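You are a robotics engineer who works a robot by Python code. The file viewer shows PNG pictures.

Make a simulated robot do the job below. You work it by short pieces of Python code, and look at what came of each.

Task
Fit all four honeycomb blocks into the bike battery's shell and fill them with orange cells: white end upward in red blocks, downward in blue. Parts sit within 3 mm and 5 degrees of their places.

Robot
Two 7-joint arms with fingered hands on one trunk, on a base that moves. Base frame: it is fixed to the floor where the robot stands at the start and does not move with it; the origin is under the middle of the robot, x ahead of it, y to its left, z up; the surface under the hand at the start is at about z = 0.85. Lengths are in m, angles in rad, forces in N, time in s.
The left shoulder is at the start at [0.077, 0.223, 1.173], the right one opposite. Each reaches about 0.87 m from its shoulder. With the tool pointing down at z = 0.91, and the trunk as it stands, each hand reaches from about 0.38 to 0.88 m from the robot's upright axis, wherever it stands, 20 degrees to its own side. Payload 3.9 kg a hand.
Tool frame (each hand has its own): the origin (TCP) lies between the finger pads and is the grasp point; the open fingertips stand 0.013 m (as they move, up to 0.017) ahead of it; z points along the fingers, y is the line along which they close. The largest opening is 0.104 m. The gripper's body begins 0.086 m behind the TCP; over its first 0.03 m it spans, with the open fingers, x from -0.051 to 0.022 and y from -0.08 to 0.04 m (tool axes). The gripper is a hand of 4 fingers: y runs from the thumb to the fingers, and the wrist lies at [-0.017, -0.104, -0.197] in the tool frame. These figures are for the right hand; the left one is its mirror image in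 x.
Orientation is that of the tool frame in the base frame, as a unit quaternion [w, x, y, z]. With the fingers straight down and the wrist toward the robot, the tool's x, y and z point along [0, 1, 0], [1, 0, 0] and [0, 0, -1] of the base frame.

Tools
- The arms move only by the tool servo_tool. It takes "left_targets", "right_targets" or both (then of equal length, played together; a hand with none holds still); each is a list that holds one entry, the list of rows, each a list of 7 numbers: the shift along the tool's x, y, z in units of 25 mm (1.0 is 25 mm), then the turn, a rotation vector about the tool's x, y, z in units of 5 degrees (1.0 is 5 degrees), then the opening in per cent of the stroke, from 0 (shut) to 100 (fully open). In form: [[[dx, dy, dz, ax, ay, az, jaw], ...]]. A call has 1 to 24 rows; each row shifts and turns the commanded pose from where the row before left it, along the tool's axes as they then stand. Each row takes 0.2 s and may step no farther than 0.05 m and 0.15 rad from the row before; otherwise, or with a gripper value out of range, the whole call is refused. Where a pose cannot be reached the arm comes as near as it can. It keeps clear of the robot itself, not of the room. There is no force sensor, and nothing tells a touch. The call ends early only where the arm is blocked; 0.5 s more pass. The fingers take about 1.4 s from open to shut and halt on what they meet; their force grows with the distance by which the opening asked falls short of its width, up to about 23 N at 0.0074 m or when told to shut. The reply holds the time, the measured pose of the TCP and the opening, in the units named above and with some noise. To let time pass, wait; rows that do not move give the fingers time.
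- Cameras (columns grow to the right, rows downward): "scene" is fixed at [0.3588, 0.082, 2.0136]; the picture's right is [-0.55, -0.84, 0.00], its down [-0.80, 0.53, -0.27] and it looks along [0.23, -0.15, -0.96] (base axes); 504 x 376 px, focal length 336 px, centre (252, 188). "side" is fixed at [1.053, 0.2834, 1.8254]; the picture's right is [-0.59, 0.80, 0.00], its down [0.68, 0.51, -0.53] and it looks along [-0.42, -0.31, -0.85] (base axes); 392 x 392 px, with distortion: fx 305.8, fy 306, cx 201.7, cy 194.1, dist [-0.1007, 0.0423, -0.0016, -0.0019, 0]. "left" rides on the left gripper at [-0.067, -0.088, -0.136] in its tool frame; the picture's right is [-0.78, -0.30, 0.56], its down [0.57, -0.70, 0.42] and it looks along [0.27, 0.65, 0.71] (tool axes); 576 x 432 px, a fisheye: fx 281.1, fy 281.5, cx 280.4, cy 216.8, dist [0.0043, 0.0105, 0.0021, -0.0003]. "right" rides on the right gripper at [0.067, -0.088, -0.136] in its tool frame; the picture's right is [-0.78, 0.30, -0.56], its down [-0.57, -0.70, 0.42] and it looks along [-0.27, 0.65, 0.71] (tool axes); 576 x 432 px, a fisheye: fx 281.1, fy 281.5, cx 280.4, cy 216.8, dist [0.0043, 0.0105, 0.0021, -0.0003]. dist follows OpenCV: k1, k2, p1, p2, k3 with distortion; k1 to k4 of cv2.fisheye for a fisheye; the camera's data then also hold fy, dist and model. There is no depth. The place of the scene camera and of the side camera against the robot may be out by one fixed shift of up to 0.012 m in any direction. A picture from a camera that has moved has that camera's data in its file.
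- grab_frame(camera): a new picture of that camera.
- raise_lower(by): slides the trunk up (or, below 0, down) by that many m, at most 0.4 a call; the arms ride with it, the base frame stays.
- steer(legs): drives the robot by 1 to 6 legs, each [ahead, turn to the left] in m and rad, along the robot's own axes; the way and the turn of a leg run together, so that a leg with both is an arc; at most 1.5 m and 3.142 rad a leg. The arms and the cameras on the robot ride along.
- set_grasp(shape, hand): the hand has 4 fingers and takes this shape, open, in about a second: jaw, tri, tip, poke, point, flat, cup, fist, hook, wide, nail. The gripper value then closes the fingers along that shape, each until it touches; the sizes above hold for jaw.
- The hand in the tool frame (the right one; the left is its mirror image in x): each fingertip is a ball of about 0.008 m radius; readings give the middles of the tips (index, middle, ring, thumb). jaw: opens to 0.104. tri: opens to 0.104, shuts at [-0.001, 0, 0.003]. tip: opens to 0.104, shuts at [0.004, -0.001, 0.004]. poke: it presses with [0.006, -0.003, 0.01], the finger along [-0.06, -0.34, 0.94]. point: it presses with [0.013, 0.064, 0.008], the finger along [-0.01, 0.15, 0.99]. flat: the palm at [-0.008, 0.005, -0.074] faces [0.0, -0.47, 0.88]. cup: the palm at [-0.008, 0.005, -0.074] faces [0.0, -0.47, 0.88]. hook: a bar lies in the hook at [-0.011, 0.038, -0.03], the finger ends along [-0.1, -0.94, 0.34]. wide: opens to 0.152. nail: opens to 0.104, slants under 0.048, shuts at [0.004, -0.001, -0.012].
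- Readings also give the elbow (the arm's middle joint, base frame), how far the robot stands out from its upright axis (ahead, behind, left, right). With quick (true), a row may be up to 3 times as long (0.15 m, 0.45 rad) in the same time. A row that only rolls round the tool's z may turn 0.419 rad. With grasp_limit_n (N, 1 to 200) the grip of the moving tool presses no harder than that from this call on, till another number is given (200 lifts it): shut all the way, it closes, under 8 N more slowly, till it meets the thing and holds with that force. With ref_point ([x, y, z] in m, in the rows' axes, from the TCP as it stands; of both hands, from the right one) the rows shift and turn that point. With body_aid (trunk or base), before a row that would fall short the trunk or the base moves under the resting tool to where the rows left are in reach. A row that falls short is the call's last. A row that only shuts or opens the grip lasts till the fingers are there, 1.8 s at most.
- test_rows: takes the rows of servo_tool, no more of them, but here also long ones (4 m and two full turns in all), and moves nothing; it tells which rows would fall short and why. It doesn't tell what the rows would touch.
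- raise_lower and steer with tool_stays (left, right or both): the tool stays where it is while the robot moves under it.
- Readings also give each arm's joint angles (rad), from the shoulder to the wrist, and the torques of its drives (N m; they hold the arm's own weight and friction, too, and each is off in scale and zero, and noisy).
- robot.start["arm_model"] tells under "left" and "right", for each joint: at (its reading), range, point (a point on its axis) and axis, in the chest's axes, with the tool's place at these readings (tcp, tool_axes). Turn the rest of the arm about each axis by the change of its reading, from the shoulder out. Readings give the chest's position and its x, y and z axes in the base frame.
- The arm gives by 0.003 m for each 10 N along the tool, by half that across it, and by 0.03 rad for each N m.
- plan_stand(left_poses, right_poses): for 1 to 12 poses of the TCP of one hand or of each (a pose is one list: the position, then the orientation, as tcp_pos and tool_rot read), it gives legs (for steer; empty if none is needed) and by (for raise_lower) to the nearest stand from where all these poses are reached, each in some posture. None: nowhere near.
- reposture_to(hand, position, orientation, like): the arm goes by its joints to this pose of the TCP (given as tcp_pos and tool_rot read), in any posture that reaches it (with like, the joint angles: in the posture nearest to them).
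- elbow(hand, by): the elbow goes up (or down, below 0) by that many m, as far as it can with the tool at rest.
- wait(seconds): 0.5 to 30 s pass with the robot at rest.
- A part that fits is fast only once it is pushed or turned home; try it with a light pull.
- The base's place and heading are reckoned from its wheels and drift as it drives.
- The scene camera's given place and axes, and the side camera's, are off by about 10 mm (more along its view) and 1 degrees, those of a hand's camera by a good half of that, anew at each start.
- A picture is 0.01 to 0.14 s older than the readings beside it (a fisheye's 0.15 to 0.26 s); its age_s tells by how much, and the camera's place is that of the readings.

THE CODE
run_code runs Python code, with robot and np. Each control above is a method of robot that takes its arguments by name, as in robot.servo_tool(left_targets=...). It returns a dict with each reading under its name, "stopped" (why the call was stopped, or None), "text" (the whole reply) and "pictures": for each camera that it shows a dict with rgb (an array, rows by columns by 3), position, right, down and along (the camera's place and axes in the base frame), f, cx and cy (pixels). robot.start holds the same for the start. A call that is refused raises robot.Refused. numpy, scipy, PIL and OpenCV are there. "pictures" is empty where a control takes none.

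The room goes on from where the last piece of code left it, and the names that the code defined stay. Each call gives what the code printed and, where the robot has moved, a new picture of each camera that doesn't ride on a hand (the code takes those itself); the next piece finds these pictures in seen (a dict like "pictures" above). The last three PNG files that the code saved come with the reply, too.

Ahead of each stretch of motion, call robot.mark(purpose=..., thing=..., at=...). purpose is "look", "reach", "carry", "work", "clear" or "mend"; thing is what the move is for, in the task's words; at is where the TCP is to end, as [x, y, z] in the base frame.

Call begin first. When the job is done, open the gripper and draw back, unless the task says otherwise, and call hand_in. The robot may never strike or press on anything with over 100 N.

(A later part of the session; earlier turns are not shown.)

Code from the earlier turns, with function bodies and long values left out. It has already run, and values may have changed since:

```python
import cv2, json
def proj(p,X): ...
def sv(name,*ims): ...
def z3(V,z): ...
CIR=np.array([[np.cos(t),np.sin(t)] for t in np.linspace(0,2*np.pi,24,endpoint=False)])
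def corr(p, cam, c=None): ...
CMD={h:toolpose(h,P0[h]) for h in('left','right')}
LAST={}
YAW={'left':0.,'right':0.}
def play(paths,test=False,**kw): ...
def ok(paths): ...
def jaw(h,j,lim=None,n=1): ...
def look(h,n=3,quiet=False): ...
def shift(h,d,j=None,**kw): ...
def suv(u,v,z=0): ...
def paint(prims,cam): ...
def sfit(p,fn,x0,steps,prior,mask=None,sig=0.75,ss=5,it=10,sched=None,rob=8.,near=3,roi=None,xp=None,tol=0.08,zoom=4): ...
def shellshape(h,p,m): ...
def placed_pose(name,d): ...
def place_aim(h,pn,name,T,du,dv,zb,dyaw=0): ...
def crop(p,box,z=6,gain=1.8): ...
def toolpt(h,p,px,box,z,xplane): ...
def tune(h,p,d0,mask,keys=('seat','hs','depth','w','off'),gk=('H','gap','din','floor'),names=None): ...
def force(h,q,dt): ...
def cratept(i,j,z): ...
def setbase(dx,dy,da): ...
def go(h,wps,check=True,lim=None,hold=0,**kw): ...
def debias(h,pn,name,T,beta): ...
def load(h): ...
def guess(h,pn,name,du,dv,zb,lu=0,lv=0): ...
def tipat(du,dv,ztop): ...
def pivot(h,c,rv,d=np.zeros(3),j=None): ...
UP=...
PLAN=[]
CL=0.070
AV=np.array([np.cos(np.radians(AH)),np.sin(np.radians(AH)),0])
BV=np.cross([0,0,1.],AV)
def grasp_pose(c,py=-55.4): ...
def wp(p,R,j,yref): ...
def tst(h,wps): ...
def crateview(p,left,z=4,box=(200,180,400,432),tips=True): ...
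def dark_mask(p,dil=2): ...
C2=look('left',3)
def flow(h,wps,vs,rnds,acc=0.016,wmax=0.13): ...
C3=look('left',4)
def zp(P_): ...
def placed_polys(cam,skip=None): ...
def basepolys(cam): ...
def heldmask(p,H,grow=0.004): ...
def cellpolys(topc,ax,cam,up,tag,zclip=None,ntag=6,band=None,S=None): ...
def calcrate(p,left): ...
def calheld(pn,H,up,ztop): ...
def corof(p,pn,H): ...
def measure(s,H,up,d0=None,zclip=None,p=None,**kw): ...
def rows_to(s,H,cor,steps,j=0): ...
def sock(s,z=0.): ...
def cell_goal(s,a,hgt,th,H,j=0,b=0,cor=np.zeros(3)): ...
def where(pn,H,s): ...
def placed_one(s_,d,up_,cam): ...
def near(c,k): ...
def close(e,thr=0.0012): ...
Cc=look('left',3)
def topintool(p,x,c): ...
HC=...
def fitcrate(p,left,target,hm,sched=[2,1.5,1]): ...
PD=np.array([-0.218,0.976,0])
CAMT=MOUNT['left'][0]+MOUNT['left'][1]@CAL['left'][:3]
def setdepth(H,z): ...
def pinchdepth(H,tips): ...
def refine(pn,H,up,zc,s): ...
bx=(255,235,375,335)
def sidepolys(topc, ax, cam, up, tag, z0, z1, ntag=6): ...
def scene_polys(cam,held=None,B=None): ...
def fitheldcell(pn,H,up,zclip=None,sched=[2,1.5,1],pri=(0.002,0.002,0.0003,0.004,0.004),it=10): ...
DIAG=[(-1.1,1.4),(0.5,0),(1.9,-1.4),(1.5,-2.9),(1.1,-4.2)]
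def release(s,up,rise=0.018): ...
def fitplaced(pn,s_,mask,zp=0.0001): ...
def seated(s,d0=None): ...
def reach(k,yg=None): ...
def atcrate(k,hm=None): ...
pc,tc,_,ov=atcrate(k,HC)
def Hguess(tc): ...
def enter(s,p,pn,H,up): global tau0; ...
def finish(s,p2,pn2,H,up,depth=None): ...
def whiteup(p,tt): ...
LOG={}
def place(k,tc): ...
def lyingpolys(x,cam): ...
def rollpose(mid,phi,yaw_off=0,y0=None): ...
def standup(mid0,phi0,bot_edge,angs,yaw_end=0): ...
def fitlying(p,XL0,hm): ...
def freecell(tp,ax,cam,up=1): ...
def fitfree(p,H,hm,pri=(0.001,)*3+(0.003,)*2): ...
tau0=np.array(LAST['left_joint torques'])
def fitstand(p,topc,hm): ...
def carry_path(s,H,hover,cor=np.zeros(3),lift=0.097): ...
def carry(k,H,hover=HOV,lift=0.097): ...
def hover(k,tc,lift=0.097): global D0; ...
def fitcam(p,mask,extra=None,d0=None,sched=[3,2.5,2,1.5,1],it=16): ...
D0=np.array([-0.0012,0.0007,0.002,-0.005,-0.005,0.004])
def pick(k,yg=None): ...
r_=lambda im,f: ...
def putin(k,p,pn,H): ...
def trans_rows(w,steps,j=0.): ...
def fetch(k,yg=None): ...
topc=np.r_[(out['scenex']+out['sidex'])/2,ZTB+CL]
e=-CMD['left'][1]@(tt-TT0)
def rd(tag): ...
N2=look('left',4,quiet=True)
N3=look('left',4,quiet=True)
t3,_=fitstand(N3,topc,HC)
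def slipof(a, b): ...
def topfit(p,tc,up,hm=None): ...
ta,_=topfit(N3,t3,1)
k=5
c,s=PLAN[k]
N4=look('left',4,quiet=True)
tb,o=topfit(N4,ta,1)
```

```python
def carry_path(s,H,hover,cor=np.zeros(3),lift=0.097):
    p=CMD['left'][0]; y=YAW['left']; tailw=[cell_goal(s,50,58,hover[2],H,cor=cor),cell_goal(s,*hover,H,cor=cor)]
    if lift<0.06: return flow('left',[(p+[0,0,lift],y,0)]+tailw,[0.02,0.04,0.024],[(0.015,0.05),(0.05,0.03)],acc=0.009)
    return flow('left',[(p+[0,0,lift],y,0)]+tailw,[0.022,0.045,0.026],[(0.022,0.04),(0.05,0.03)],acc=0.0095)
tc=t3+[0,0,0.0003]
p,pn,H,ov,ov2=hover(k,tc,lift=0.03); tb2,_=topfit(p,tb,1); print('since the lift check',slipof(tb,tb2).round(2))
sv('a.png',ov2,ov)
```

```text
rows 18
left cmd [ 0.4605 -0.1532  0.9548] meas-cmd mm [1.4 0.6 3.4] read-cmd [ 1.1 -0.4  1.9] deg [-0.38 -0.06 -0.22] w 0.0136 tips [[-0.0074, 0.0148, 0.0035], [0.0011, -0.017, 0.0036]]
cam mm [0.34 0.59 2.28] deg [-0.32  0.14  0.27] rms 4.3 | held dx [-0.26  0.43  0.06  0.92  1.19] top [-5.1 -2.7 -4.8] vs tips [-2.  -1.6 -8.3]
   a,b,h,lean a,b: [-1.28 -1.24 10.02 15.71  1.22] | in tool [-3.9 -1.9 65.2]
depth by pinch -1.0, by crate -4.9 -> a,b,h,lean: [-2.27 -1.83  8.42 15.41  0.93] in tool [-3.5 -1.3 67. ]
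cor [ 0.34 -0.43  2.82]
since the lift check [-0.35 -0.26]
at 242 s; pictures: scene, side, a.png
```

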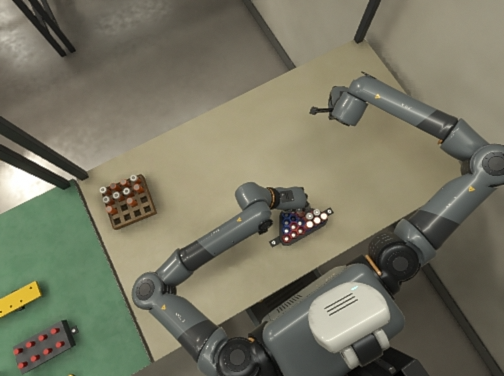

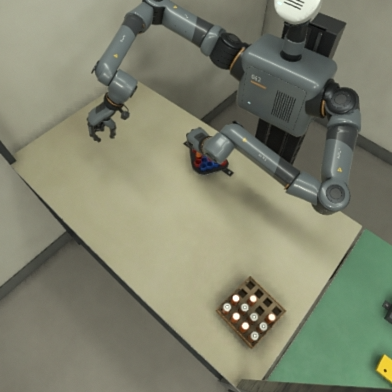

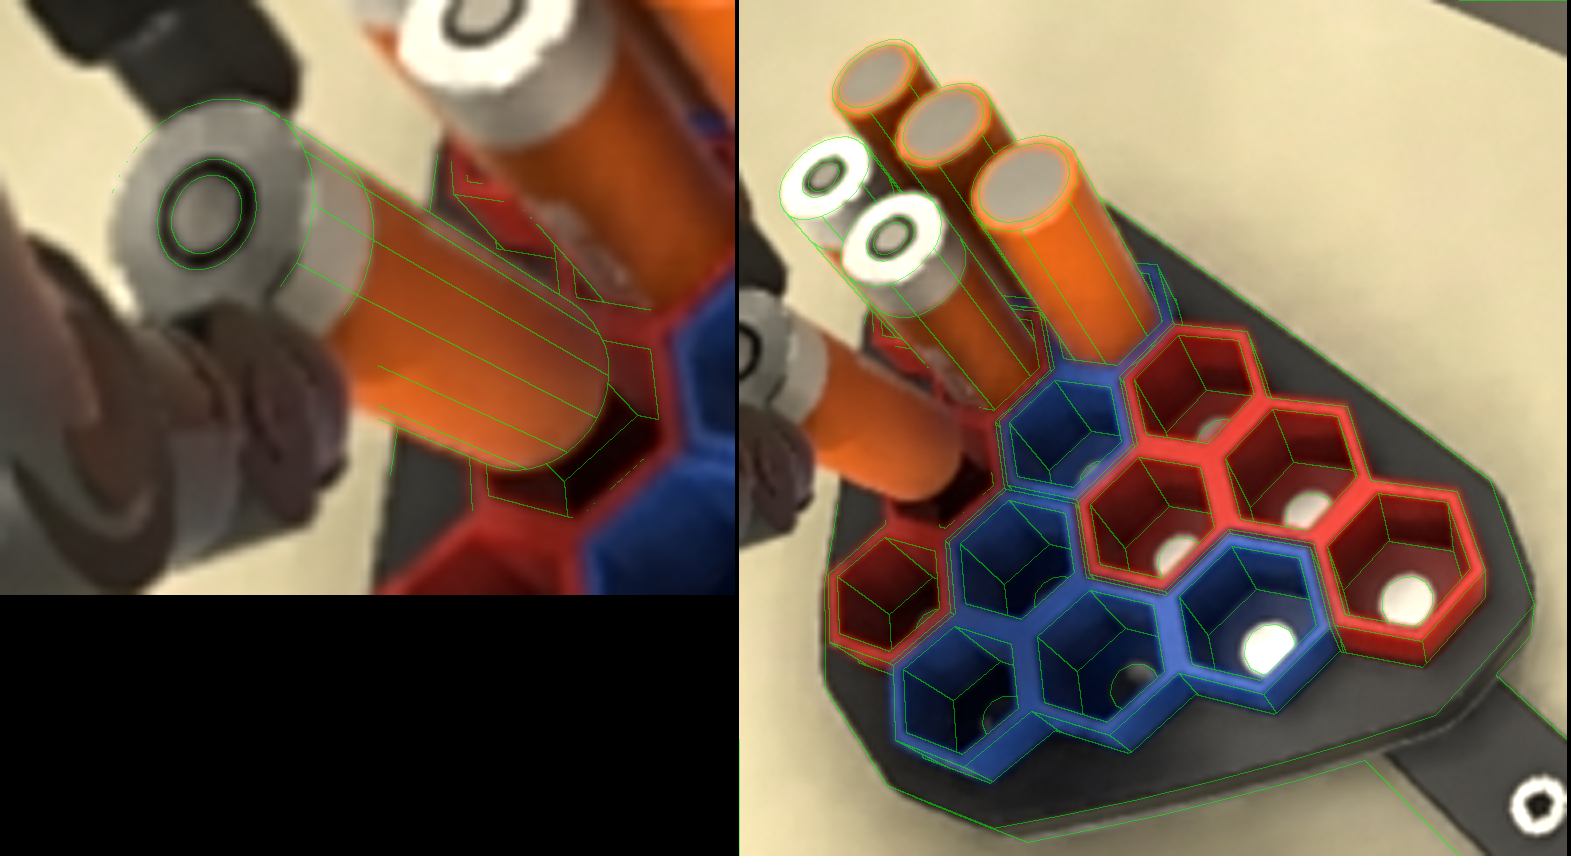

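```python
def refine(pn,H,up,zc,s):
    Hn,x,sd,ov=fitheldcell(pn,setdepth(H,zc),up,sched=None,pri=(0.002,0.002,0.00005,0.004,0.004),it=4)
    print('depth',round(zc*1e3,1),'(by pinch %.1f)'%(pinchdepth(H,pn['tips'])*1e3),'-> a,b,h,lean:',where(pn,Hn,s).round(2),'in tool',(Hn[0]*1e3).round(1)); return Hn,ov
def Hguess(tc): return (np.array([tc[0]+0.0002,tc[1]-0.0003,tc[2]+CL]),np.array([0,0,-1.]))
H,_=refine(pn,H,1,-0.0041,s)
putin(k,p,pn,H)
```

```text
depth -4.1 (by pinch -1.1) -> a,b,h,lean: [-1.6  -1.44  9.39 15.55  1.07] in tool [-3.8 -1.8 65.9]
load [-1.2 -0.1  1.7]
left cmd [ 0.4606 -0.15    0.9412] meas-cmd mm [0.2 0.8 4.3] read-cmd [ 1.6 -1.2  1.9] deg [-0.39 -0.18 -0.15] w 0.0136 tips [[-0.0074, 0.0148, 0.0035], [0.0011, -0.017, 0.0036]]
cam mm [0.5  1.26 3.39] deg [-0.35  0.4   0.19] rms 4.2 | held dx [-0.07 -0.04  0.03  1.54  3.43] top [-4.9 -2.3 -4.1] vs tips [-1.8 -1.2 -7.6]
   a,b,h,lean a,b: [-1.52 -1.21 -1.94 18.13  2.83] | in tool [-2.2  1.7 65.8]
slip of top 0.08 rigid a,b,h [ 1.29  1.1  -2.84 15.72  0.87]
depth 8.1 load [-0.1 -0.9 -0.6]
left cmd [ 0.4525 -0.1656  0.9559] meas-cmd mm [ 1.4 -0.2  4.5] read-cmd [ 1.4 -0.7  3.7] deg [-0.38  0.    0.06] w 0.0273 tips [[-0.0089, 0.0223, 0.0051], [0.0001, -0.0241, 0.0032]]
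cam [ 1.01 -0.34  3.48] [0.05 0.06 0.05]
placed (2, 2) top off mm [-0.12 -0.13  0.02] lean deg 0.2 rms 4.2
at 247 s; pictures: scene, side, a.png
```

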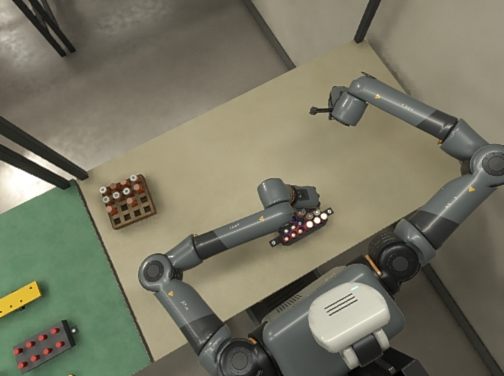

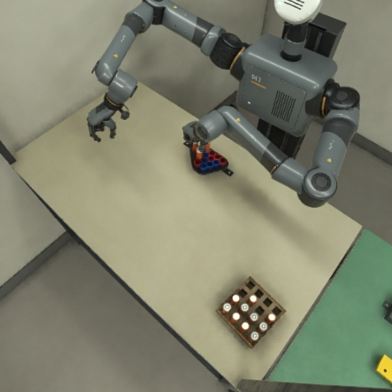

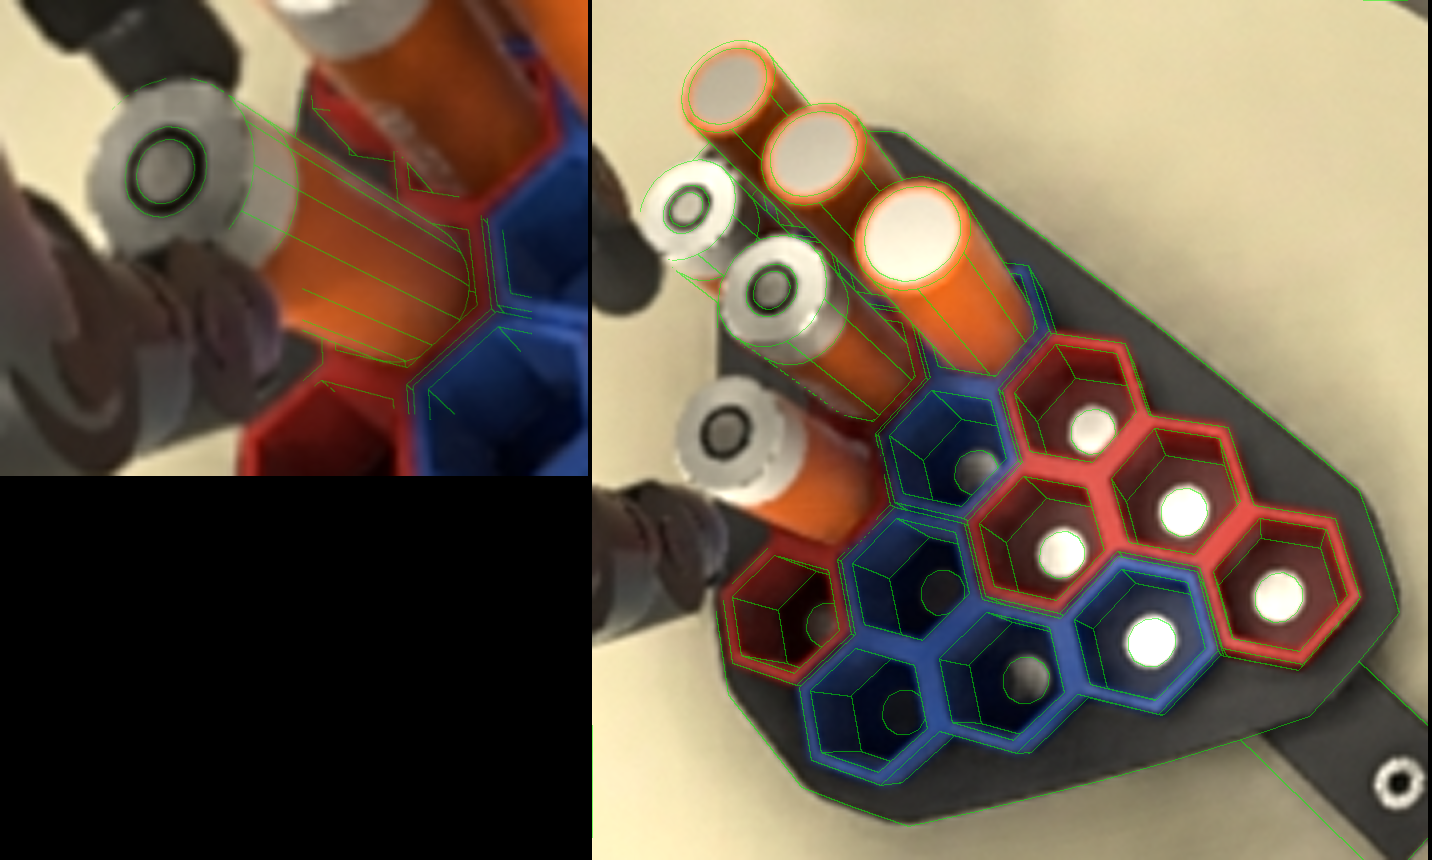

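```python
def testlift(k,tc,h=0.015):
    global tau0
    c,s=PLAN[k]; ta,_=topfit(LOG[k]['pc'],tc,UP[c]); p,R=CMD['left']; y=YAW['left']; tau0=np.array(LAST['left_joint torques'])
    robot.mark(purpose='carry',thing='orange cell, white end '+('up, to a red block' if UP[c] else 'down, to a blue block'),at=cell_goal(s,0,-8,0,Hguess(tc))[0].tolist())
    play({'left':[(p+[0,0,h*u],R,0.,y) for u in (0,0,0.12,0.45,0.82,1,1,1)]}); rd('lifted'); print('load',load('left').round(1))
    pl=look('left',3,quiet=True); tb,o=topfit(pl,ta,UP[c]); sl=slipof(ta,tb); print('slip down, across',sl.round(2),'top',(tb*1e3).round(1)); LOG[k].update(pl=pl,tb=tb,sl=sl)
    return sl
k=6; c,s=PLAN[k]; tc=pick(k); sl=testlift(k,tc)
sv('a.png',crop(LOG[k]['pc'],bx,6,1.4),crop(LOG[k]['pl'],bx,6,1.4))
```

```text
rows 18
left cmd [0.8027 0.2965 0.9203] meas-cmd mm [-1.2 -1.1  1.6] read-cmd [ 0.1  0.1 -0.2] deg [ 0.1  -0.12  0.08] w 0.0273 tips [[-0.0089, 0.0223, 0.0051], [0.0001, -0.0241, 0.0032]]
crate fit mm [-0.07 -0.22 -1.31] deg [ 0.04 -0.19  0.12] cell [-0.12  0.12] rms 4.9 | top in tool [-4.5 -0.8 -4.4]
hand off its aim mm [-0.66 -0.11  0.28] tool [0.52 0.42 0.28]
white up? 0 [116.  53.  14.] wanted 0
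closed w 0.0149 [[-0.0079, 0.0138, 0.0041], [0.0019, -0.0176, 0.0032]]
left cmd [0.8027 0.2965 0.9203] meas-cmd mm [-1.  -1.2  1. ] read-cmd [ 1.3  0.  -0.4] deg [ 0.12 -0.13  0.1 ] w 0.0149 tips [[-0.0079, 0.0138, 0.0041], [0.0019, -0.0176, 0.0032]]
crate fit mm [ 0.03 -0.47 -1.04] deg [ 0.22 -0.17  0.21] cell [0.02 0.12] rms 4.7 | top in tool [-4.6 -0.7 -4.3]
hand off its aim mm [-0.67  0.    0.42] tool [0.45 0.49 0.42]
lifted t 254.2 w 0.0162 [[-7.9, 13.8, 4.1], [10.2, -2.5, -56.8], [29.7, -5.1, -63.9], [1.5, -17.1, 2.3]] None
load [0.  0.3 0. ]
slip down, across [-0.15 -0.39] top [-4.7 -0.8 -4.3]
at 254 s; pictures: scene, side, a.png
```

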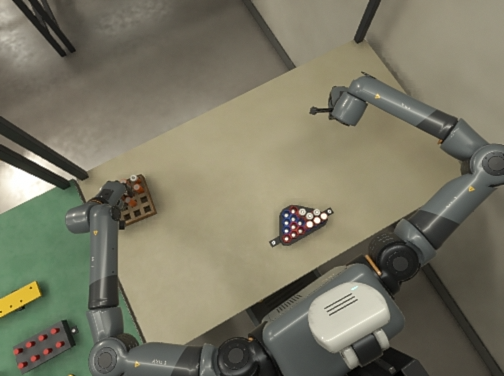

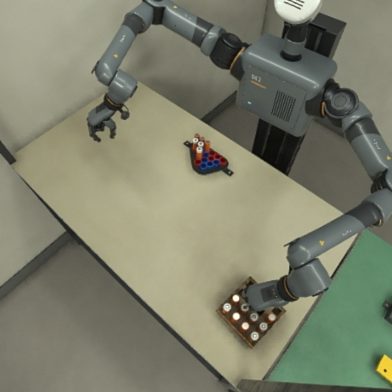

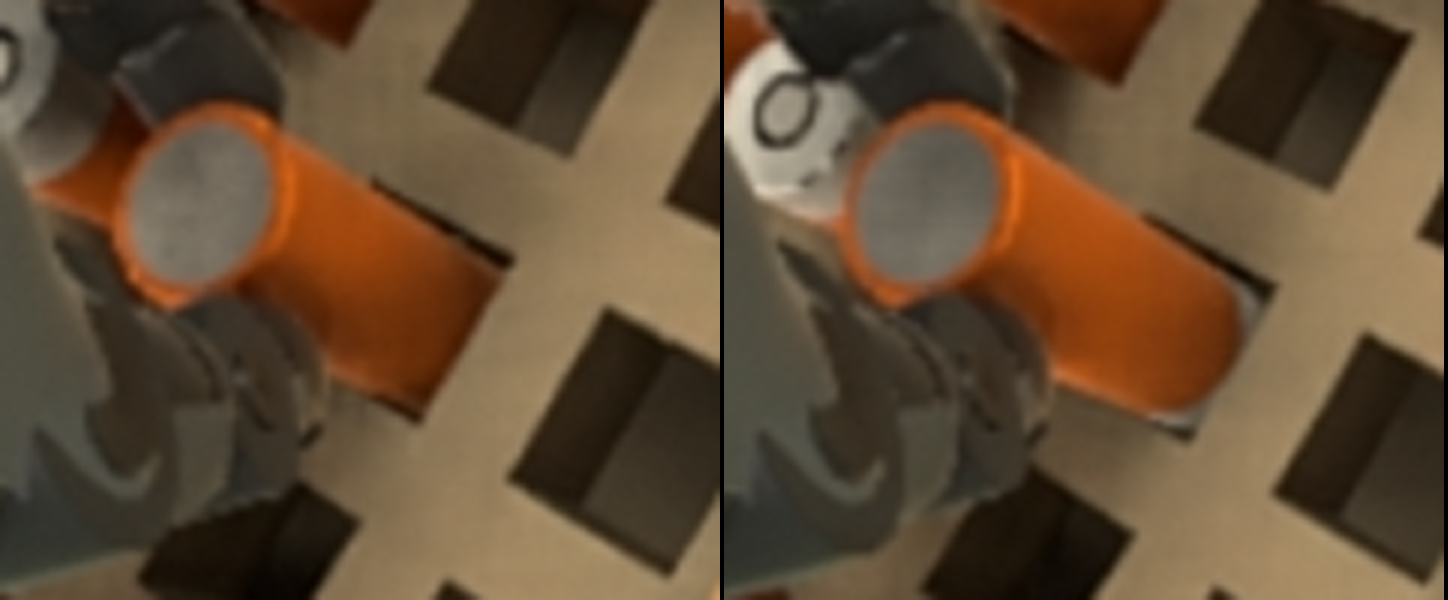

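```python
def carry_path(s,H,hover,cor=np.zeros(3),lift=0.082):
    p=CMD['left'][0]; y=YAW['left']; tailw=[cell_goal(s,50,58,hover[2],H,cor=cor),cell_goal(s,*hover,H,cor=cor)]
    for acc in (0.008,0.009,0.01,0.012,0.014):
        pth=flow('left',[(p+[0,0,lift],y,0)]+tailw,[0.022,0.044,0.026],[(0.022,0.04),(0.05,0.03)],acc=acc)
        if len(pth)<=22: break
    print('acc',acc); return pth
def bring(k,tc):
    c,s=PLAN[k]; sl=LOG[k]['sl']; assert sl[0]<1.3 and abs(sl[1])<1.6
    tc=np.array(tc); tc[2]+=max(0,sl[0])/1000*0.6
    p,pn,H,ov,ov2=hover(k,tc,lift=0.082); tb2,_=topfit(p,LOG[k]['tb'],UP[c]); LOG[k]['sl2']=slipof(LOG[k]['tb'],tb2); print('since the lift check',LOG[k]['sl2'].round(2)); LOG[k].update(ocam=ov,oh=ov2)
    sv('a.png',ov2,r_(ov,0.8)); assert np.abs(LOG[k]['sl2']).max()<1.6
    return p,pn,H
COR=np.array([0.0004,-0.0004,0.0022])
p,pn,H=bring(k,tc)
```

```text
acc 0.01
rows 22
left cmd [ 0.4381 -0.1357  0.9547] meas-cmd mm [1.6 1.9 5. ] read-cmd [2.  0.9 3.8] deg [-0.25  0.14 -0.22] w 0.0149 tips [[-0.0082, 0.0127, 0.0041], [0.0015, -0.0184, 0.0036]]
cam mm [1.19 2.04 5.22] deg [-0.07 -0.16  0.28] rms 4.2 | held dx [-0.29 -0.52 -0.05 -0.55 -0.49] top [-4.6 -1.5 -4.3] vs tips [-1.3  1.3 -8.2]
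   a,b,h,lean a,b: [ 2.41  0.51 11.96 15.05  0.03] | in tool [-4.9 -1.5 65.7]
depth -4.3 (by pinch -5.9) -> a,b,h,lean: [ 2.39  0.51 11.91 15.02  0.05] in tool [-4.9 -1.5 65.7]
cor [1.98 1.63 5.2 ]
since the lift check [1.41 1.83]
Traceback (most recent call last):
  File "code157", line 14, in <module>
    p,pn,H=bring(k,tc)
           ~~~~~^^^^^^
  File "code157", line 11, in bring
    sv('a.png',ov2,r_(ov,0.8)); assert np.abs(LOG[k]['sl2']).max()<1.6
                                       ^^^^^^^^^^^^^^^^^^^^^^^^^^^^^^^
AssertionError
at 259 s; pictures: scene, side, a.png
```

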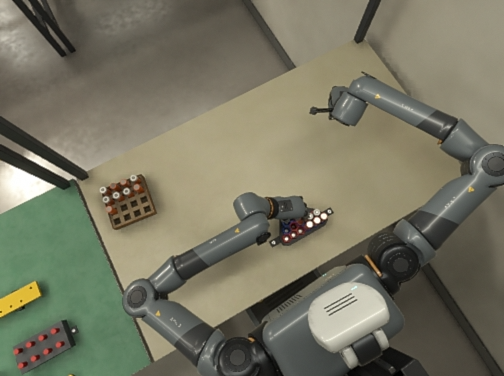

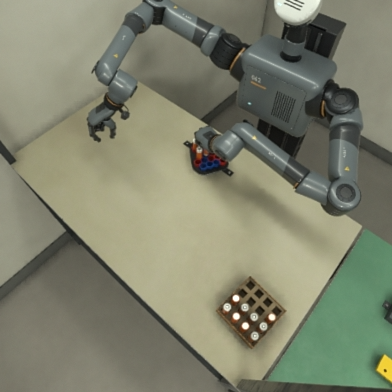

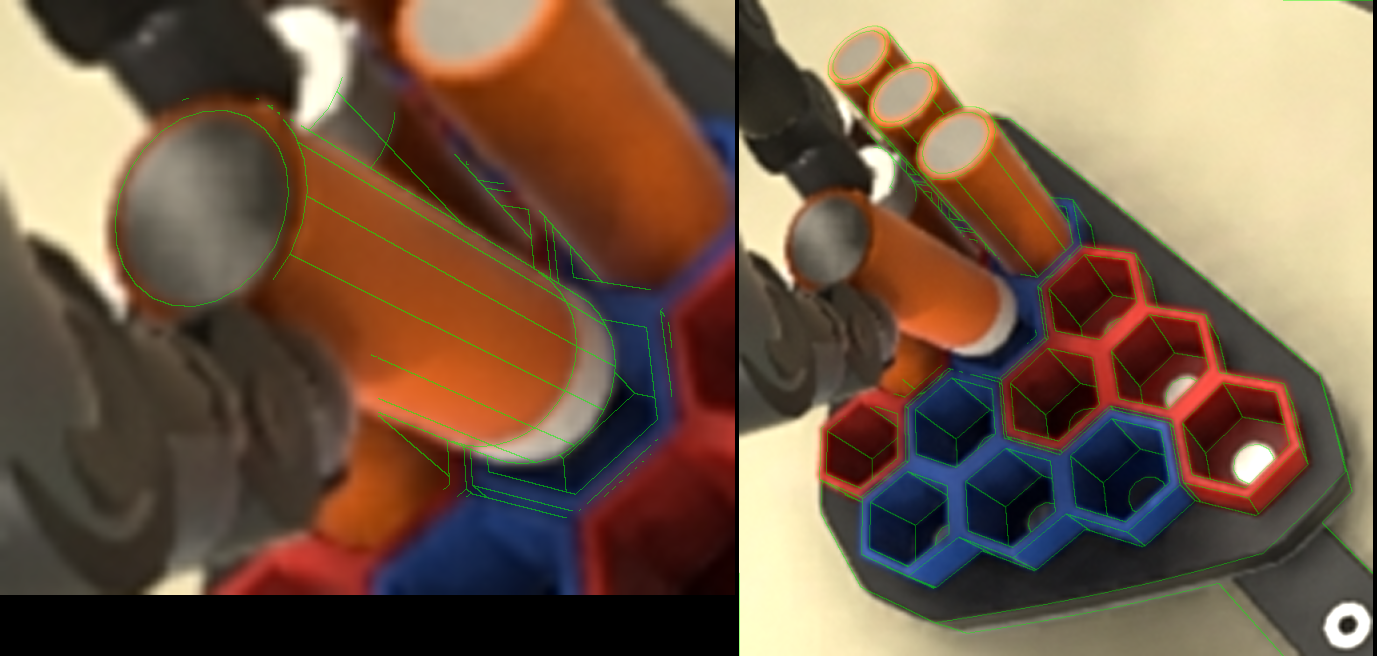

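```python
def closer(k,p,pn,H,hh=6.0):
    c,s=PLAN[k]; w=where(pn,H,s); pth=trans_rows(w,[(w[0]*0.55-0.45,w[2]*0.55+hh*0.45),(-1.0,hh)]); ok({'left':pth}); play({'left':pth+[pth[-1]]*2})
    p2,pn2,H2,ov,ov2=measure(s,H,UP[c],d0=pn['d'],pri=(0.002,0.002,0.00005,0.004,0.004)); print('cor',(corof(p2,pn2,H2)*1e3).round(2)); return p2,pn2,H2,ov2
p,pn,H,ov,ov2=(lambda r:r)(measure(s,Hguess(tc),0,d0=D0,pri=(0.002,0.002,0.00005,0.004,0.004)))
p,pn,H,ov2=closer(k,p,pn,H)
sv('a.png',ov2)
```

```text
left cmd [ 0.4381 -0.1357  0.9547] meas-cmd mm [1.6 1.9 5. ] read-cmd [2.  0.9 3.8] deg [-0.25  0.14 -0.22] w 0.0149 tips [[-0.0082, 0.0127, 0.0041], [0.0015, -0.0184, 0.0036]]
cam mm [1.13 2.21 5.16] deg [-0.12 -0.16  0.34] rms 4.1 | held dx [-0.32 -0.56 -0.01 -0.59 -0.47] top [-4.7 -1.6 -4.3] vs tips [-1.3  1.3 -8.1]
   a,b,h,lean a,b: [ 2.39  0.53 11.92 15.13  0.09] | in tool [-4.9 -1.5 65.7]
left cmd [ 0.4364 -0.1387  0.9487] meas-cmd mm [2.1 1.2 4.7] read-cmd [2.7 0.5 2.8] deg [-0.24  0.07 -0.12] w 0.0149 tips [[-0.0082, 0.0127, 0.0041], [0.0015, -0.0184, 0.0036]]
cam mm [1.24 2.34 3.65] deg [-0.39 -0.27  0.38] rms 4.1 | held dx [-0.   -0.12 -0.    0.15  0.08] top [-4.7 -1.7 -4.3] vs tips [-1.3  1.2 -8.1]
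   a,b,h,lean a,b: [-1.28 -0.63  4.8  15.42  0.5 ] | in tool [-4.8 -1.4 65.7]
cor [2.45 1.03 3.98]
at 260 s; pictures: scene, side, a.png
```

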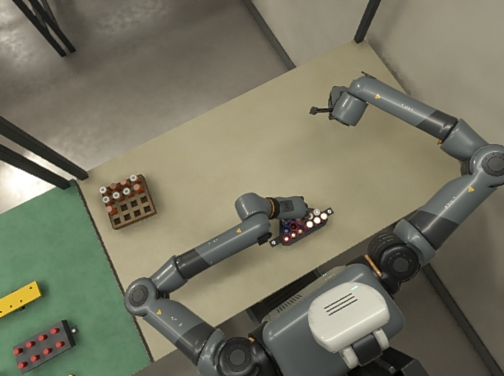

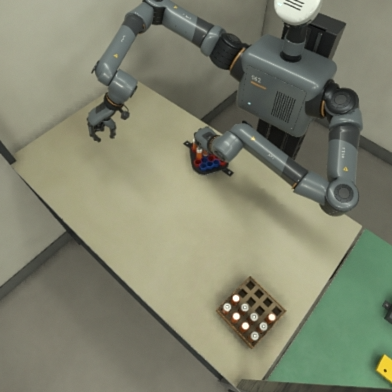

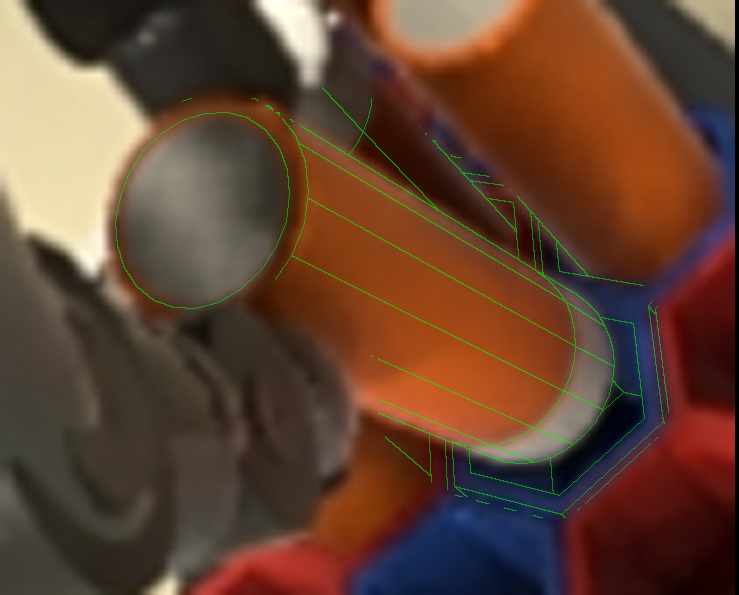

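```python
def enter(s,p,pn,H,up):
    global tau0
    w=where(pn,H,s); assert abs(w[0])<4.5 and abs(w[1])<3.5 and 3.3<w[2]<14
    pre=[((w[0]-2.6)/3,(w[2]*0.55+1.4*0.45)),(-1.3,3.0)] if w[2]>6.5 else [(-1.3,(w[2]+1.4)/2)]
    pth=trans_rows(w,pre+DIAG); ok({'left':pth}); tau0=np.array(LAST['left_joint torques'])
    play({'left':pth+[pth[-1]]}); F=load('left'); print('load',F.round(1))
    p2,pn2,H2,ov,ov2=measure(s,H,up,d0=pn['d'],pri=(0.002,0.002,0.0001,0.002,0.002))
    slip=np.linalg.norm((H2[0]+H2[1]*CL-H[0]-H[1]*CL)[:2]); w2=where(pn2,H,s); print('slip of top',round(slip*1e3,2),'rigid a,b,h',w2.round(2))
    return p2,pn2,H2,ov2,(F[2]<3 and slip<0.0008 and w2[2]<-2.6)
putin(k,p,pn,H)
```

```text
load [-1.4  0.3  1.5]
left cmd [ 0.437  -0.1362  0.9397] meas-cmd mm [0.6 1.2 4.5] read-cmd [ 1.2 -0.6  2.9] deg [-0.21  0.17 -0.19] w 0.015 tips [[-0.0082, 0.0127, 0.0041], [0.0015, -0.0184, 0.0036]]
cam mm [-0.37  1.8   4.  ] deg [-0.52 -0.27  0.37] rms 4.1 | held dx [-0.05  0.05 -0.02  0.57 -0.05] top [-4.7 -1.6 -4.3] vs tips [-1.4  1.2 -8.2]
   a,b,h,lean a,b: [-0.33  0.55 -3.71 15.32  1.03] | in tool [-4.2 -1.4 65.7]
slip of top 0.07 rigid a,b,h [-0.51  1.09 -3.69 15.52  0.56]
depth 7.9 load [-0.2 -1.   0.7]
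left cmd [ 0.429  -0.1497  0.9557] meas-cmd mm [1.7 0.3 1.9] read-cmd [ 1.3 -1.   0.9] deg [-0.37 -0.13 -0.17] w 0.0303 tips [[-0.0102, 0.0228, 0.0041], [0.0005, -0.0241, 0.0035]]
cam [0.99 0.59 1.05] [-0.2   0.09  0.21]
placed (2, 1) top off mm [ 0.31  0.3  -0.07] lean deg 0.4 rms 4.4
at 265 s; pictures: scene, side, a.png
```

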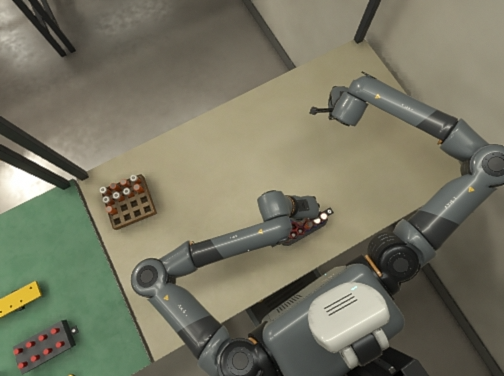

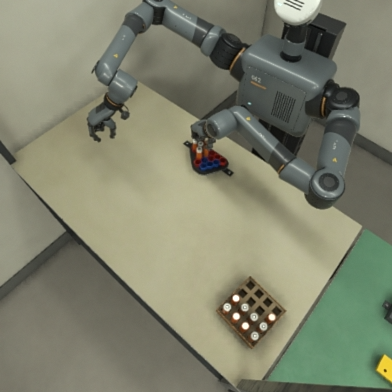

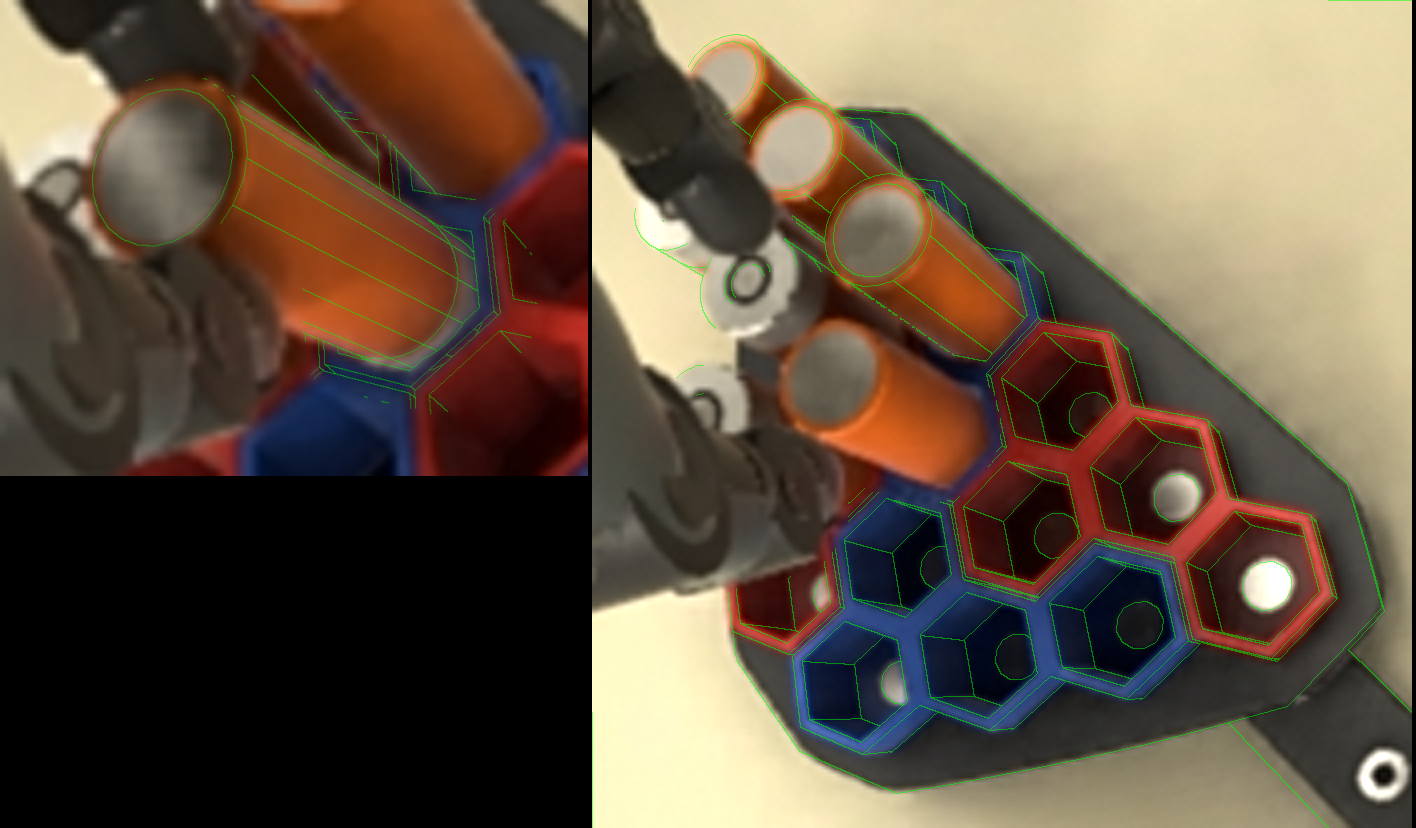

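```python
def trans_rows(w,steps,j=0.):
    p,R=CMD['left']; return [(p+(AV*(a-w[0])+BV*0.75*(0.15-w[1])+np.array([0,0,h-w[2]]))/1000,R,j,YAW['left']) for a,h in steps]
DIAG=[(-1.0,1.4),(0.8,0),(2.3,-1.4),(1.8,-2.9),(1.3,-4.3)]
GC=np.array([0.0004,-0.0001,-0.0016]); COR=np.array([0.001,0.0003,0.003])
k=7; c,s=PLAN[k]; tc=pick(k); sl=testlift(k,tc)
sv('a.png',crop(LOG[k]['pc'],bx,6,1.4),crop(LOG[k]['pl'],bx,6,1.4))
```

```text
rows 19
left cmd [0.8388 0.29   0.9204] meas-cmd mm [-2.9 -0.7  0.3] read-cmd [-2.2 -1.2 -0.5] deg [-0.04 -0.6  -0.22] w 0.0303 tips [[-0.0102, 0.0228, 0.0041], [0.0005, -0.0241, 0.0035]]
crate fit mm [-0.58 -1.15 -3.41] deg [-0.1   0.07  0.17] cell [ 0.25 -0.01] rms 5.4 | top in tool [-3.4 -1.  -6.5]
hand off its aim mm [-1.24 -1.1  -1.79] tool [ 1.65  0.18 -1.79]
white up? 1 [113. 102.  86.] wanted 1
closed w 0.0161 [[-0.0079, 0.0145, 0.0043], [0.0011, -0.0161, 0.0027]]
left cmd [0.8397 0.2908 0.9217] meas-cmd mm [-1.6 -2.4  0.5] read-cmd [-1.  -0.4  0.7] deg [ 0.06 -0.68 -0.12] w 0.0161 tips [[-0.0079, 0.0145, 0.0043], [0.0011, -0.0161, 0.0027]]
crate fit mm [-0.68 -0.27 -1.37] deg [-0.26  0.    0.48] cell [0.92 0.28] rms 4.9 | top in tool [-4.6 -0.5 -3. ]
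hand off its aim mm [-0.76  0.21  1.74] tool [0.36 0.7  1.74]
lifted t 273.1 w 0.0149 [[-7.9, 14.5, 4.3], [11.7, -2.0, -57.2], [30.0, -4.7, -63.9], [0.8, -15.7, 3.0]] None
load [-0.2  0.   0.3]
slip down, across [ 0.16 -0.57] top [-5.2 -0.7 -3. ]
at 273 s; pictures: scene, side, a.png
```

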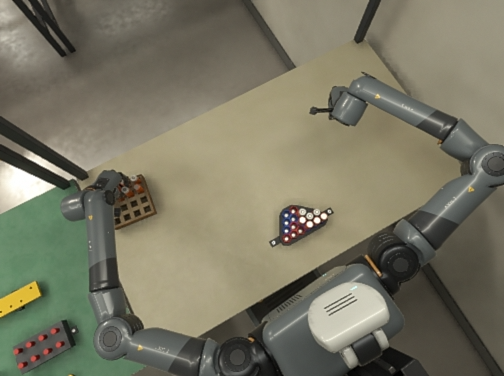

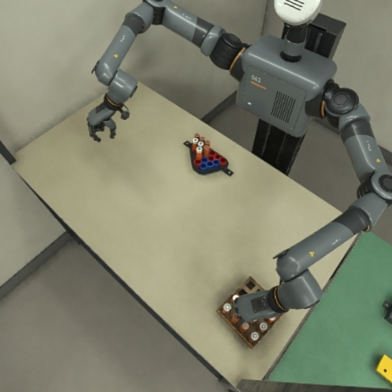

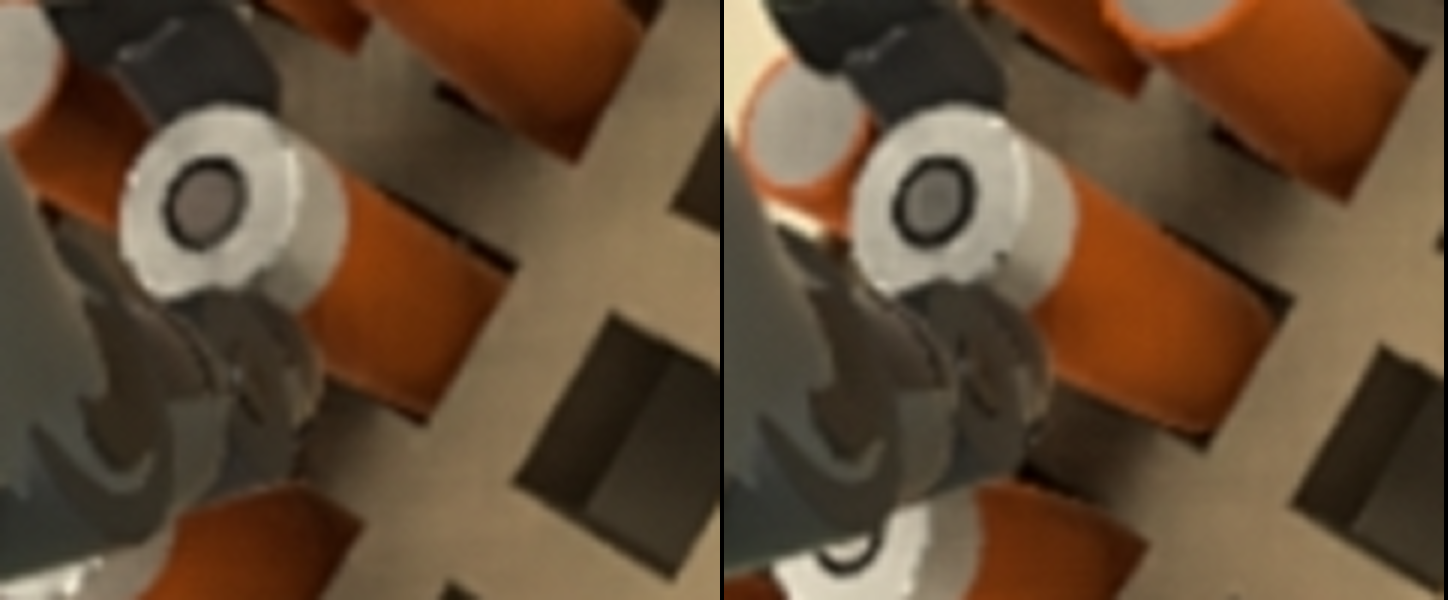

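```python
def setz(tc,z): v=tc-CAMT; return tc+v*(z-tc[2])/v[2]
tc=setz(tc,-0.0038); LOG[k]['tb']=setz(LOG[k]['tb'],-0.0038)
def bring(k,tc):
    c,s=PLAN[k]; sl=LOG[k]['sl']; assert sl[0]<1.3 and abs(sl[1])<1.6
    tc=np.array(tc); tc[2]+=max(0,sl[0])/1000*0.6
    p,pn,H,ov,ov2=hover(k,tc,lift=0.082); tp=H[0]+H[1]*CL; d=(tp-setz(LOG[k]['tb'],tp[2]))*1e3; print('top since the lift check',d.round(2)); LOG[k].update(ocam=ov,oh=ov2)
    sv('a.png',ov2,r_(ov,0.8)); assert np.abs(d).max()<1.8
    return p,pn,H
p,pn,H=bring(k,tc)
```

```text
acc 0.01
rows 22
left cmd [ 0.4848 -0.1406  0.9545] meas-cmd mm [-0.9 -0.5  4.5] read-cmd [ 0.2 -1.7  3.6] deg [-0.19 -0.1  -0.36] w 0.0151 tips [[-0.0079, 0.0145, 0.0043], [-0.0005, -0.016, 0.0029]]
cam mm [-0.03  0.2   4.08] deg [-0.17  0.13  0.45] rms 4.1 | held dx [-0.96  0.33  0.06  0.71 -0.9 ] top [-5.8 -1.  -3.6] vs tips [-1.6 -0.2 -7.2]
   a,b,h,lean a,b: [-0.66 -0.36 10.11 13.9   1.19] | in tool [-4.1 -2.2 66.3]
depth -3.7 (by pinch -2.4) -> a,b,h,lean: [-0.56 -0.39 10.15 13.85  1.23] in tool [-4.  -2.3 66.3]
cor [ 0.24 -0.58  4.41]
top since the lift check [-0.27  0.13  0.  ]
at 278 s; pictures: scene, side, a.png
```

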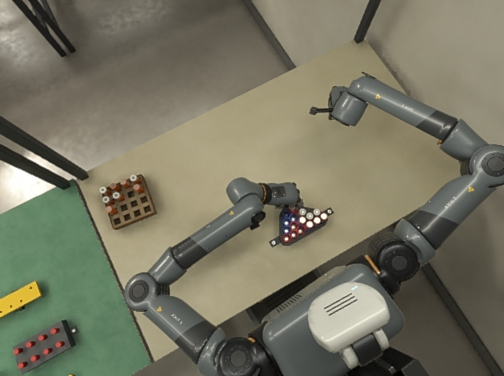

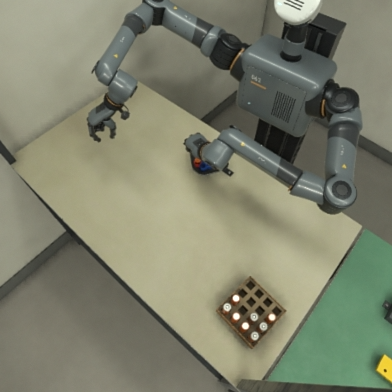

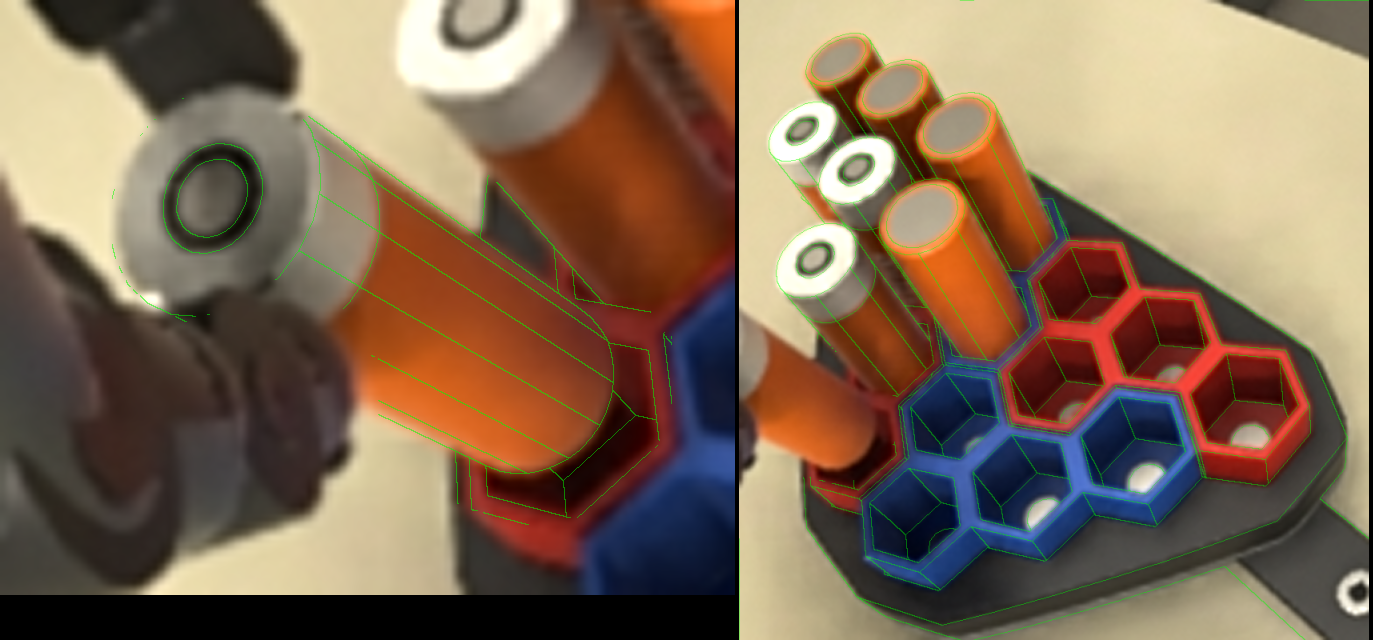

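```python
H,_=refine(pn,H,1,-0.0033,s)
putin(k,p,pn,H)
```

```text
depth -3.3 (by pinch -2.4) -> a,b,h,lean: [-0.78 -0.5   9.77 13.76  1.12] in tool [-4.  -2.2 66.7]
load [0.6 0.3 0.6]
left cmd [ 0.4856 -0.1386  0.9404] meas-cmd mm [-0.1 -0.2  5.4] read-cmd [ 0.9 -1.4  2.9] deg [-0.4  -0.23  0.  ] w 0.0152 tips [[-0.0081, 0.0136, 0.0043], [-0.0005, -0.016, 0.0029]]
cam mm [-0.48  0.31  4.15] deg [-0.06  0.09  0.37] rms 4.1 | held dx [ 0.05 -0.08  0.04  1.41  3.49] top [-5.5 -0.8 -3.2] vs tips [-1.2  0.4 -6.8]
   a,b,h,lean a,b: [-1.51 -1.58 -3.59 16.19  2.85] | in tool [-2.6  1.3 66.7]
slip of top 0.09 rigid a,b,h [ 1.41  0.64 -4.41 13.64  1.06]
depth 8.9 load [-0.1 -1.1  0.8]
left cmd [ 0.4781 -0.1526  0.9558] meas-cmd mm [-3.8 -2.3  2.9] read-cmd [-2.2 -2.4  1.4] deg [-0.54  0.05 -0.13] w 0.0298 tips [[-0.009, 0.0222, 0.0037], [0.0015, -0.0242, 0.0023]]
cam [-1.36 -1.83  1.19] [-0.04  0.14  0.07]
placed (1, 3) top off mm [ 0.01 -0.2  -0.  ] lean deg 0.2 rms 4.2
at 283 s; pictures: scene, side, a.png
```

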